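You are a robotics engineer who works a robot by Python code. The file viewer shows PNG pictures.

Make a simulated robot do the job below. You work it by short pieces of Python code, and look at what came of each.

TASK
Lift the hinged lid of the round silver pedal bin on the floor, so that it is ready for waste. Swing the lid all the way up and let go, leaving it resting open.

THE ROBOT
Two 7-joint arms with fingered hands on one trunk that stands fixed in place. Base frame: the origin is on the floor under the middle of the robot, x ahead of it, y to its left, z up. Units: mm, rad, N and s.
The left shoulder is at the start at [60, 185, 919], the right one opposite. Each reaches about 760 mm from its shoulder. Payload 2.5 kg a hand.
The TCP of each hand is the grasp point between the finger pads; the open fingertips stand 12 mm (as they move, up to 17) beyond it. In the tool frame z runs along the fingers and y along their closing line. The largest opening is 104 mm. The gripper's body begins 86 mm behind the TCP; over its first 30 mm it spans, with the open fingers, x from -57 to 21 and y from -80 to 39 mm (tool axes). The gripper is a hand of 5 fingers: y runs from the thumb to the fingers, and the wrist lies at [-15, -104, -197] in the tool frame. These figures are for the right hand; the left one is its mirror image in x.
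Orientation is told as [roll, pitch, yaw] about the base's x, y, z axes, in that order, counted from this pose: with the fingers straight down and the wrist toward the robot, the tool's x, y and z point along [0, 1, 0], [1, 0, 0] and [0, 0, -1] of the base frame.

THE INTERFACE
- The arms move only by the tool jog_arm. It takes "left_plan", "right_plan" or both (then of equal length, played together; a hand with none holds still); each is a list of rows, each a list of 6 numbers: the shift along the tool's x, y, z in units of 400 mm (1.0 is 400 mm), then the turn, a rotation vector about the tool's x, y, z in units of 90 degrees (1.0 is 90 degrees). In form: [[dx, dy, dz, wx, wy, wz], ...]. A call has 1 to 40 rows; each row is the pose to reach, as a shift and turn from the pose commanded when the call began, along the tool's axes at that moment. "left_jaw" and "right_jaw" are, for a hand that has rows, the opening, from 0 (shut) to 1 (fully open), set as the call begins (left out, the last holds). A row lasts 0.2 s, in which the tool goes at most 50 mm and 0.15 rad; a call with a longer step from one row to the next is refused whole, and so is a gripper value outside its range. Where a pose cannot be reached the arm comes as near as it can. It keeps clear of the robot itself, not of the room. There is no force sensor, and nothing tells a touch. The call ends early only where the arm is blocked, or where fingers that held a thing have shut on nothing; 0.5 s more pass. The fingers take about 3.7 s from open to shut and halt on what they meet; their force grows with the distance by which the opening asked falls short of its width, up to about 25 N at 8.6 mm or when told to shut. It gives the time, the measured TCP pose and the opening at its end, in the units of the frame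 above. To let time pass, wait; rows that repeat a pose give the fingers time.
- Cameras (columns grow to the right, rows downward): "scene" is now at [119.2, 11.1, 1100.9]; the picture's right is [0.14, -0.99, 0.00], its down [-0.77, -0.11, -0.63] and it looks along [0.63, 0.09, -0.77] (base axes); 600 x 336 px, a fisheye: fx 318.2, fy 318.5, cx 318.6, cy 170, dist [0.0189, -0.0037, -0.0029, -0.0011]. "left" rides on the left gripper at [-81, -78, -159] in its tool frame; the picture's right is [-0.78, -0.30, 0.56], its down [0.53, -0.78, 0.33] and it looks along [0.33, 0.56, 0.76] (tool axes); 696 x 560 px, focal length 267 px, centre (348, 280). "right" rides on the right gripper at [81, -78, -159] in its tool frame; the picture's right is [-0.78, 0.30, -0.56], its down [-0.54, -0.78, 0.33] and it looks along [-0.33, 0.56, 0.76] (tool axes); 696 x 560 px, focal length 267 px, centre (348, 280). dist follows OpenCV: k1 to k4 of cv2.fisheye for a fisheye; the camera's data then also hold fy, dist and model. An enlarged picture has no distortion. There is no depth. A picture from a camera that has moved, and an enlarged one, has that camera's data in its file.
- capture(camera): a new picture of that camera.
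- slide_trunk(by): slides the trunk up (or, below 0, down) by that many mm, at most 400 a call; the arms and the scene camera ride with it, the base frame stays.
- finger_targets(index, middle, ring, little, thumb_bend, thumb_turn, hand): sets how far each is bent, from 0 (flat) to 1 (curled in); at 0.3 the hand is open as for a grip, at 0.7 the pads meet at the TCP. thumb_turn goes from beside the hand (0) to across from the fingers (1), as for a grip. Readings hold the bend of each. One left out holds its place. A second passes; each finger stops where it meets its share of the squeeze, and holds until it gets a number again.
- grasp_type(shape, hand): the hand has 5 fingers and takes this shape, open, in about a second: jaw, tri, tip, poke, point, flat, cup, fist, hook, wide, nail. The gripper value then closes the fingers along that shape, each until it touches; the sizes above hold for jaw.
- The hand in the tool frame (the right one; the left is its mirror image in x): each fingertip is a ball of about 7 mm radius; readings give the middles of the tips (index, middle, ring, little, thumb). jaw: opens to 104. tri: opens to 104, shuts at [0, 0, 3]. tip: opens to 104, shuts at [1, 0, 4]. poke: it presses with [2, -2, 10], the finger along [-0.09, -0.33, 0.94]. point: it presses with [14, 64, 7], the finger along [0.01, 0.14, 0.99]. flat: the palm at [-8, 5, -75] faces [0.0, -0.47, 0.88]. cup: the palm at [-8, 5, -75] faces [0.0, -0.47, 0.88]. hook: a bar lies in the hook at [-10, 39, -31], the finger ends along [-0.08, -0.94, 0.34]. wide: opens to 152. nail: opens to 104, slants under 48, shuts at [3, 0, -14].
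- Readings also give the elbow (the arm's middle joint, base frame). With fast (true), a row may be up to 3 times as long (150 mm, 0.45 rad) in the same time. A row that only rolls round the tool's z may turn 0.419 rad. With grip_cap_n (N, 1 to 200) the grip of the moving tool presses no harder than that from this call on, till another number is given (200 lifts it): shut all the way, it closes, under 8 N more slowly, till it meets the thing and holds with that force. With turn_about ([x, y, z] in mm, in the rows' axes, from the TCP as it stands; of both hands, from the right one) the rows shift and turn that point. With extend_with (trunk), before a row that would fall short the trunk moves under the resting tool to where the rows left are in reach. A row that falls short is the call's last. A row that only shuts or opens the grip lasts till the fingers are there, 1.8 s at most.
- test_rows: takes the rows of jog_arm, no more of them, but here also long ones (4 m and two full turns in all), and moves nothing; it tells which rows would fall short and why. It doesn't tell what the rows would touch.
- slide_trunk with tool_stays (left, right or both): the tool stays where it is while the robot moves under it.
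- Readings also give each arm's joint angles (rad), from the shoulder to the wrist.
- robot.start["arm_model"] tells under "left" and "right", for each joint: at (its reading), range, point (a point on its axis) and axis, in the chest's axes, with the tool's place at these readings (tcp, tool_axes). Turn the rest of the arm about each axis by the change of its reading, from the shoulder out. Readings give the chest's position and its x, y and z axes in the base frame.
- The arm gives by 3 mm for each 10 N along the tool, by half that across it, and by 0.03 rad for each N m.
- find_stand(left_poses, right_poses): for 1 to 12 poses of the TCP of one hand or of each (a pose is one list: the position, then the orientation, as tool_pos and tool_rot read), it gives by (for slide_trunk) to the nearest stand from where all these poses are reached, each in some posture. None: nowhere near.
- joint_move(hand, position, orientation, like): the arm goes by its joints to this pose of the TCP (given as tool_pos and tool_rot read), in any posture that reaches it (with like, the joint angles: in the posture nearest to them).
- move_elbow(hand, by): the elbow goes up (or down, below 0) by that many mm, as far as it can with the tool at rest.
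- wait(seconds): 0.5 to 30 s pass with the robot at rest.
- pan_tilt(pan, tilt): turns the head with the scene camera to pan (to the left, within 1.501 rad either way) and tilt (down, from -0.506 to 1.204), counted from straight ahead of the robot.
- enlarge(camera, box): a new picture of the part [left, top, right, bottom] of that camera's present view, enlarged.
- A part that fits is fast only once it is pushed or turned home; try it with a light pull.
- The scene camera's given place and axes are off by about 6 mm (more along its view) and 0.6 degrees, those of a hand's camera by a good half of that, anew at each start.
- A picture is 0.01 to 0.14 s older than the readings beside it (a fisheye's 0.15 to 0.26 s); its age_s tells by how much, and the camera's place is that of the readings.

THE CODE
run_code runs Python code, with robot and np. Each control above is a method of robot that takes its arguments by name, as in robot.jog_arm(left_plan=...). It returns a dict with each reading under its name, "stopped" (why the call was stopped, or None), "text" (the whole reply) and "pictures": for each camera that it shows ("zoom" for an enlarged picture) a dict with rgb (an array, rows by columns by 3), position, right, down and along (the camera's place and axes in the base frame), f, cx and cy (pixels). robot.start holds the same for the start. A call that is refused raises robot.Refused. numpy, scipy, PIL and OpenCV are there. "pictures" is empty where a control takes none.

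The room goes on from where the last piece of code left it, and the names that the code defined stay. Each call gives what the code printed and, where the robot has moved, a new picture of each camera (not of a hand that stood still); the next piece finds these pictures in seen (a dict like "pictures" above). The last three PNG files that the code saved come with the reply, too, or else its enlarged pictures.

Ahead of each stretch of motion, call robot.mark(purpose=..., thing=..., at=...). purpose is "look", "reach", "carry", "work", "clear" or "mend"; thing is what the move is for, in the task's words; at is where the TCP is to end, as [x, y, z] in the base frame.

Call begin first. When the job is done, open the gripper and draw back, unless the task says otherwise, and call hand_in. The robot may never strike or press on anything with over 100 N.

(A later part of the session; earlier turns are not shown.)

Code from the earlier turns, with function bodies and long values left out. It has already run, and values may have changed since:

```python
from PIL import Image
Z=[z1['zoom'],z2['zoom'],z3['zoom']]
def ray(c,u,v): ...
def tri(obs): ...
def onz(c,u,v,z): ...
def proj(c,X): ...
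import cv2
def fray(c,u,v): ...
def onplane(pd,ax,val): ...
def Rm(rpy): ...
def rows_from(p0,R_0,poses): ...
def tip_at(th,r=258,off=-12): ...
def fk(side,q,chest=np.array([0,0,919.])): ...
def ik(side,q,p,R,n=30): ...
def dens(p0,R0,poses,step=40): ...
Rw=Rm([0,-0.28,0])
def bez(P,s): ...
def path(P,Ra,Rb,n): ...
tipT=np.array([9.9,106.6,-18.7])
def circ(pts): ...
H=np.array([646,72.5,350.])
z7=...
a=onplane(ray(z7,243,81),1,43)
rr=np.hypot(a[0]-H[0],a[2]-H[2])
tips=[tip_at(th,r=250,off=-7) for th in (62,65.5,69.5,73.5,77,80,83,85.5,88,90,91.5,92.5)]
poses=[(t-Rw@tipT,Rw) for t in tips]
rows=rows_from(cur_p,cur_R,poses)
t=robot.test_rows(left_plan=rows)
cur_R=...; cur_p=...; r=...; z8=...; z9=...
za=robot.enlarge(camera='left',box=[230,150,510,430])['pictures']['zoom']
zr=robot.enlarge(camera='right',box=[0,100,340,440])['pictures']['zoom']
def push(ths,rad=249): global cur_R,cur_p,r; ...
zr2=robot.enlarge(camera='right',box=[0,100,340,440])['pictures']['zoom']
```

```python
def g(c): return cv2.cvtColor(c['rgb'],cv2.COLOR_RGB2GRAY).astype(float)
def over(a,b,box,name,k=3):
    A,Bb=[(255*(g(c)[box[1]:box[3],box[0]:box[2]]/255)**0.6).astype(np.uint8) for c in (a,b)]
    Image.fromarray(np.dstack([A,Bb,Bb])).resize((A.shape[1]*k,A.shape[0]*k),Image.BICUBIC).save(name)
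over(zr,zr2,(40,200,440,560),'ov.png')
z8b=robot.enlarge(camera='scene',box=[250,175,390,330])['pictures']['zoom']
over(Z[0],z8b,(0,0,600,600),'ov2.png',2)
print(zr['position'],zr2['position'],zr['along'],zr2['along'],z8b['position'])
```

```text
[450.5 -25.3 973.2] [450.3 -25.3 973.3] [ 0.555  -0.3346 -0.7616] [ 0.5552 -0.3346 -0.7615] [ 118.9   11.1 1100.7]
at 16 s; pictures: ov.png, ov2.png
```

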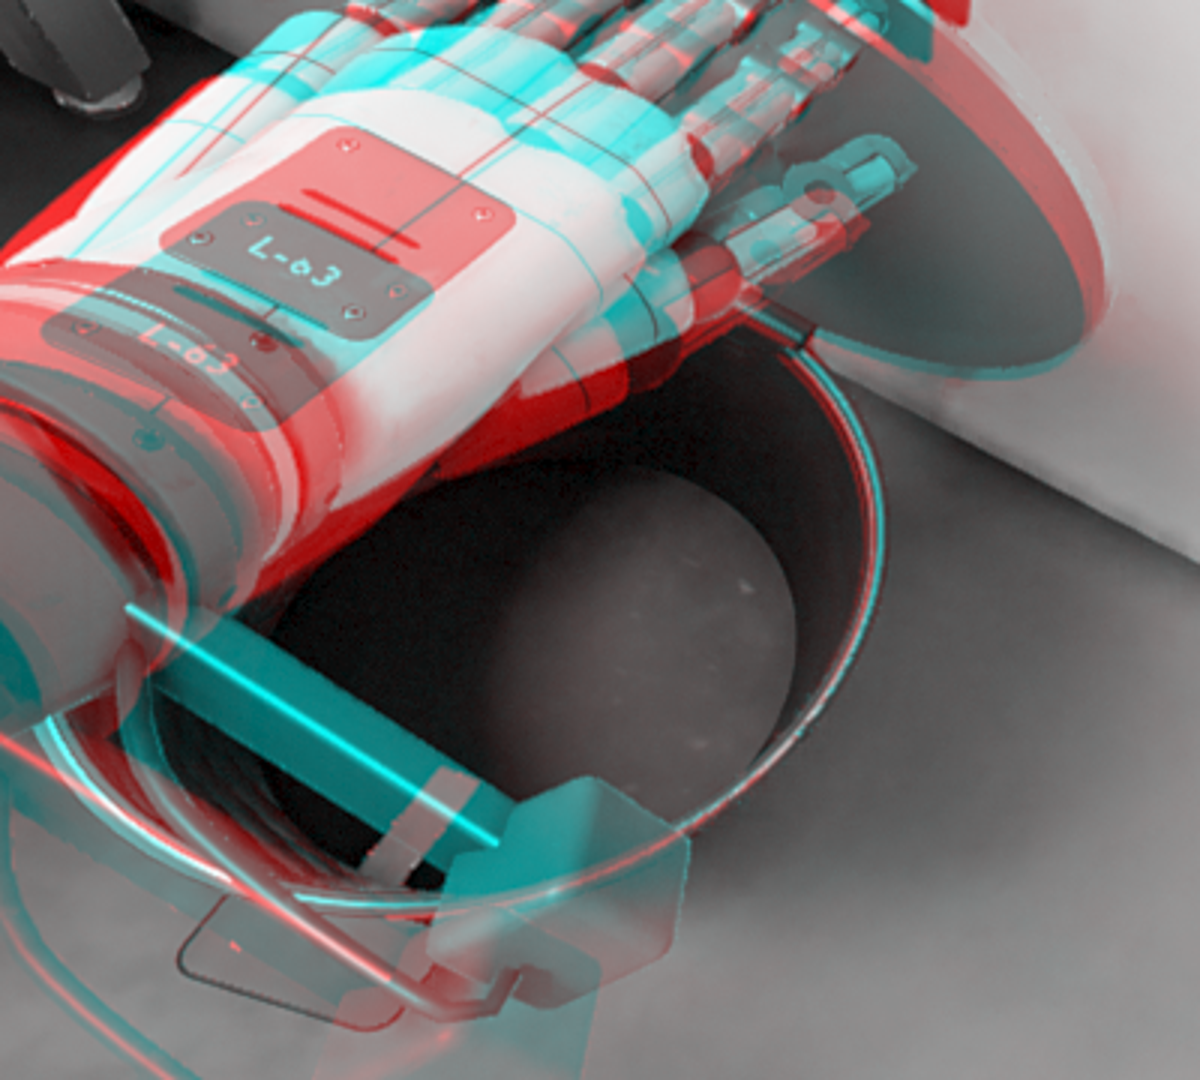

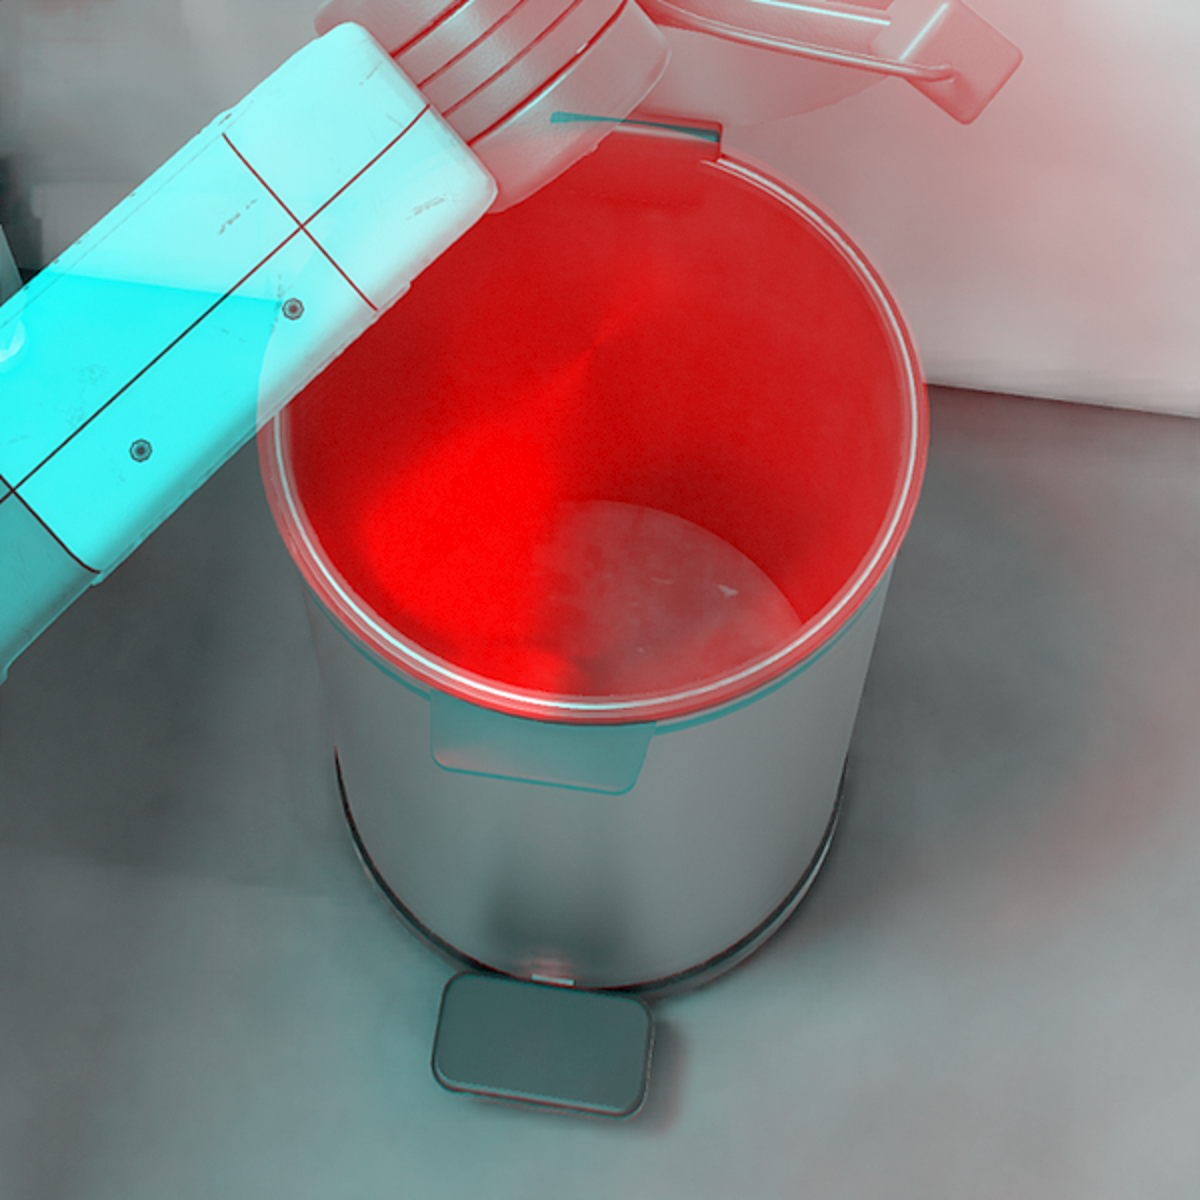

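```python
t0=cur_p+cur_R@tipT
ds=[2,4.5,7,10,14,22,38,62,92,124,156,184,204,216,220]
poses=[(t0+np.array([-d,0,-20*(d/220)**2])-Rw@tipT,Rw) for d in ds]
rows=rows_from(cur_p,cur_R,poses)
t=robot.test_rows(left_plan=rows);print(t['text'])
assert 'every row is in reach' in t['text']
robot.mark(purpose='clear',thing='lid of the pedal bin',at=[float(a) for a in poses[-1][0].round()])
r=robot.jog_arm(left_plan=rows);print(r['text']);cur_p,cur_R=poses[-1]
zr3=robot.enlarge(camera='right',box=[0,100,340,440])['pictures']['zoom']
zs3=robot.enlarge(camera='scene',box=[215,100,435,330])['pictures']['zoom']
zl3=robot.enlarge(camera='left',box=[200,100,520,400])['pictures']['zoom']
```

```text
every row is in reach
left fingertips at the last pose, as now bent (base frame): [[438.0, 52.0, 576.0], [451.0, 73.0, 576.0], [441.0, 96.0, 579.0], [416.0, 118.0, 583.0], [396.0, 23.0, 591.0]]
t: 18.9
left_tool_pos: [355.1, 61.8, 529.9]
left_tool_rot: [0.0, -0.281, 0.001]
left_grip_width: 0.2
left_shape: flat
left_bend: [0.01, 0.0, 0.0, 0.0, 0.7, 0.0]
left_fingertips: [[-10.9, 93.6, -20.7], [11.2, 106.1, -19.4], [33.3, 97.1, -22.7], [53.6, 75.1, -33.6], [-40.3, 56.9, -47.5]]
left_joint angles: [-0.148, 0.405, -0.808, 2.145, -0.583, -1.173, 0.993]
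left_elbow: [34.4, 275.9, 665.5]
right_tool_pos: [527.6, -108.5, 813.9]
right_tool_rot: [-0.001, 0.001, 0.0]
right_grip_width: 103.6
right_shape: jaw
right_bend: [0.3, 0.3, 0.3, 0.3, 0.3, 0.97]
right_fingertips: [[6.0, 58.4, 3.2], [-10.5, 58.7, 4.4], [-28.4, 58.3, -0.3], [-42.2, 56.9, -19.1], [0.0, -59.5, 2.2]]
right_joint angles: [1.475, 0.597, -1.101, 1.696, -2.161, 1.637, -2.208]
right_elbow: [292.9, -319.0, 902.2]
left joints allow a turn about the tool's z of: [5.411, -0.698]
trunk travel left (down, up): [-314.0, 626.0]
chest position: [-0.4, 0.4, 918.0]
chest axes: [[1.0, 0.0, 0.0], [0.0, 1.0, 0.0], [0.0, 0.0, 1.0]]
head pan, tilt: [0.14, 0.887]
at 19 s; pictures: scene, left, 053_zoom.png, 054_zoom.png, 055_zoom.png
```

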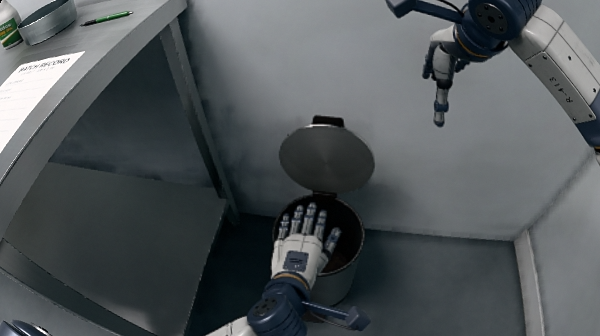

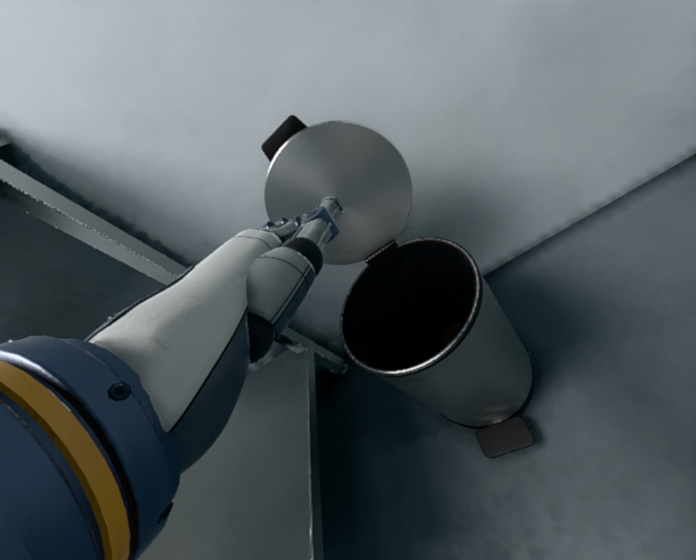

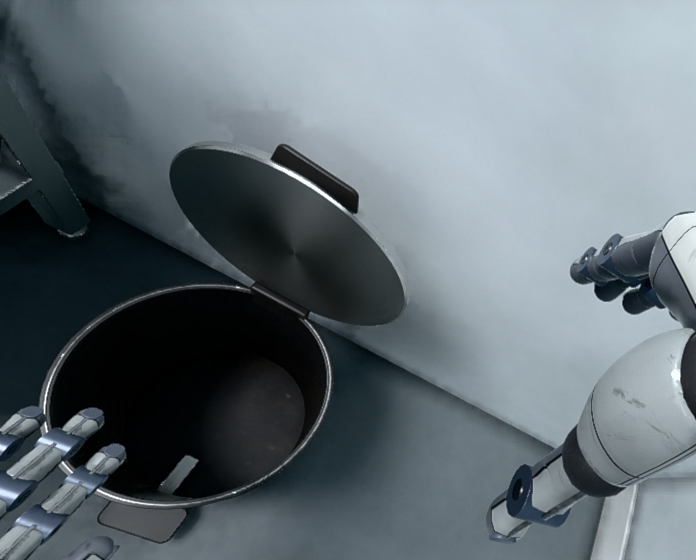

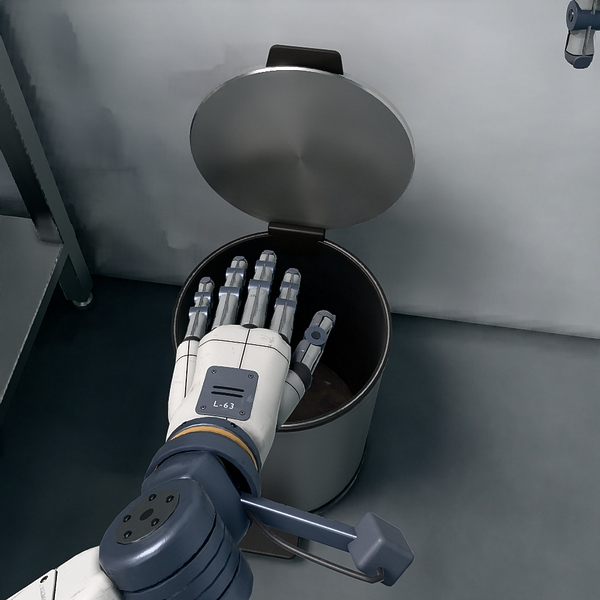

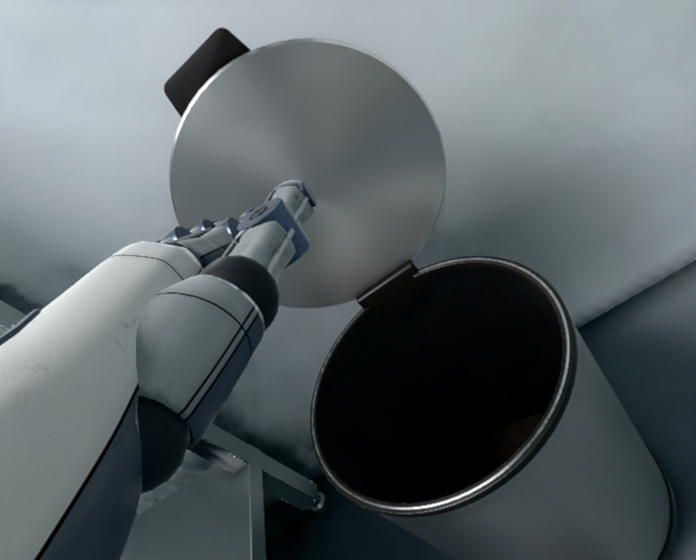

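```python
robot.wait(seconds=2)
zr4=robot.enlarge(camera='right',box=[0,100,340,440])['pictures']['zoom']
over(zr3,zr4,(20,120,440,560),'ov.png',2)
a=tri([(zr3,(357,193)),(zl3,(222,29))]);print(a,np.degrees(np.arctan2(a[0][2]-H[2],H[0]-a[0][0])))
```

```text
(array([672.2,  41.3, 615. ]), [1.7, 1.7]) 95.64636502803847
at 21 s; pictures: scene, ov.png
```

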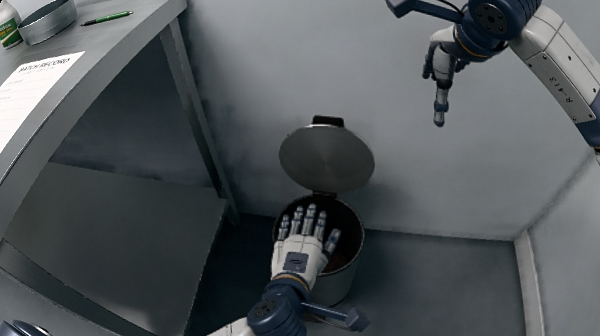

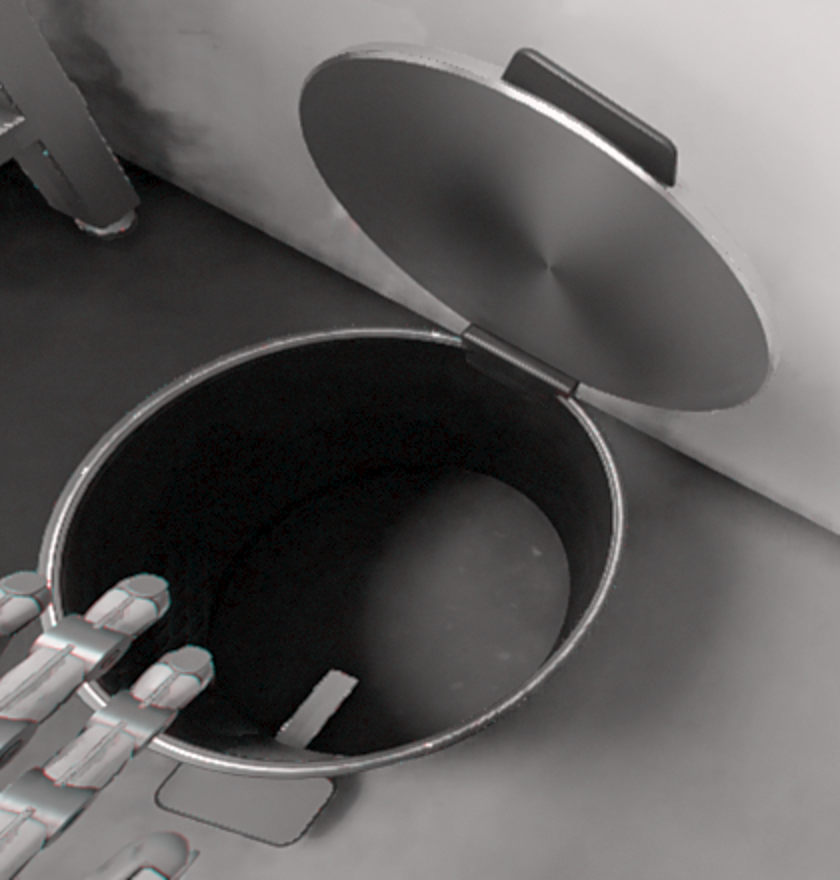

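Request:
hand_in()

```text
Handed in.
```

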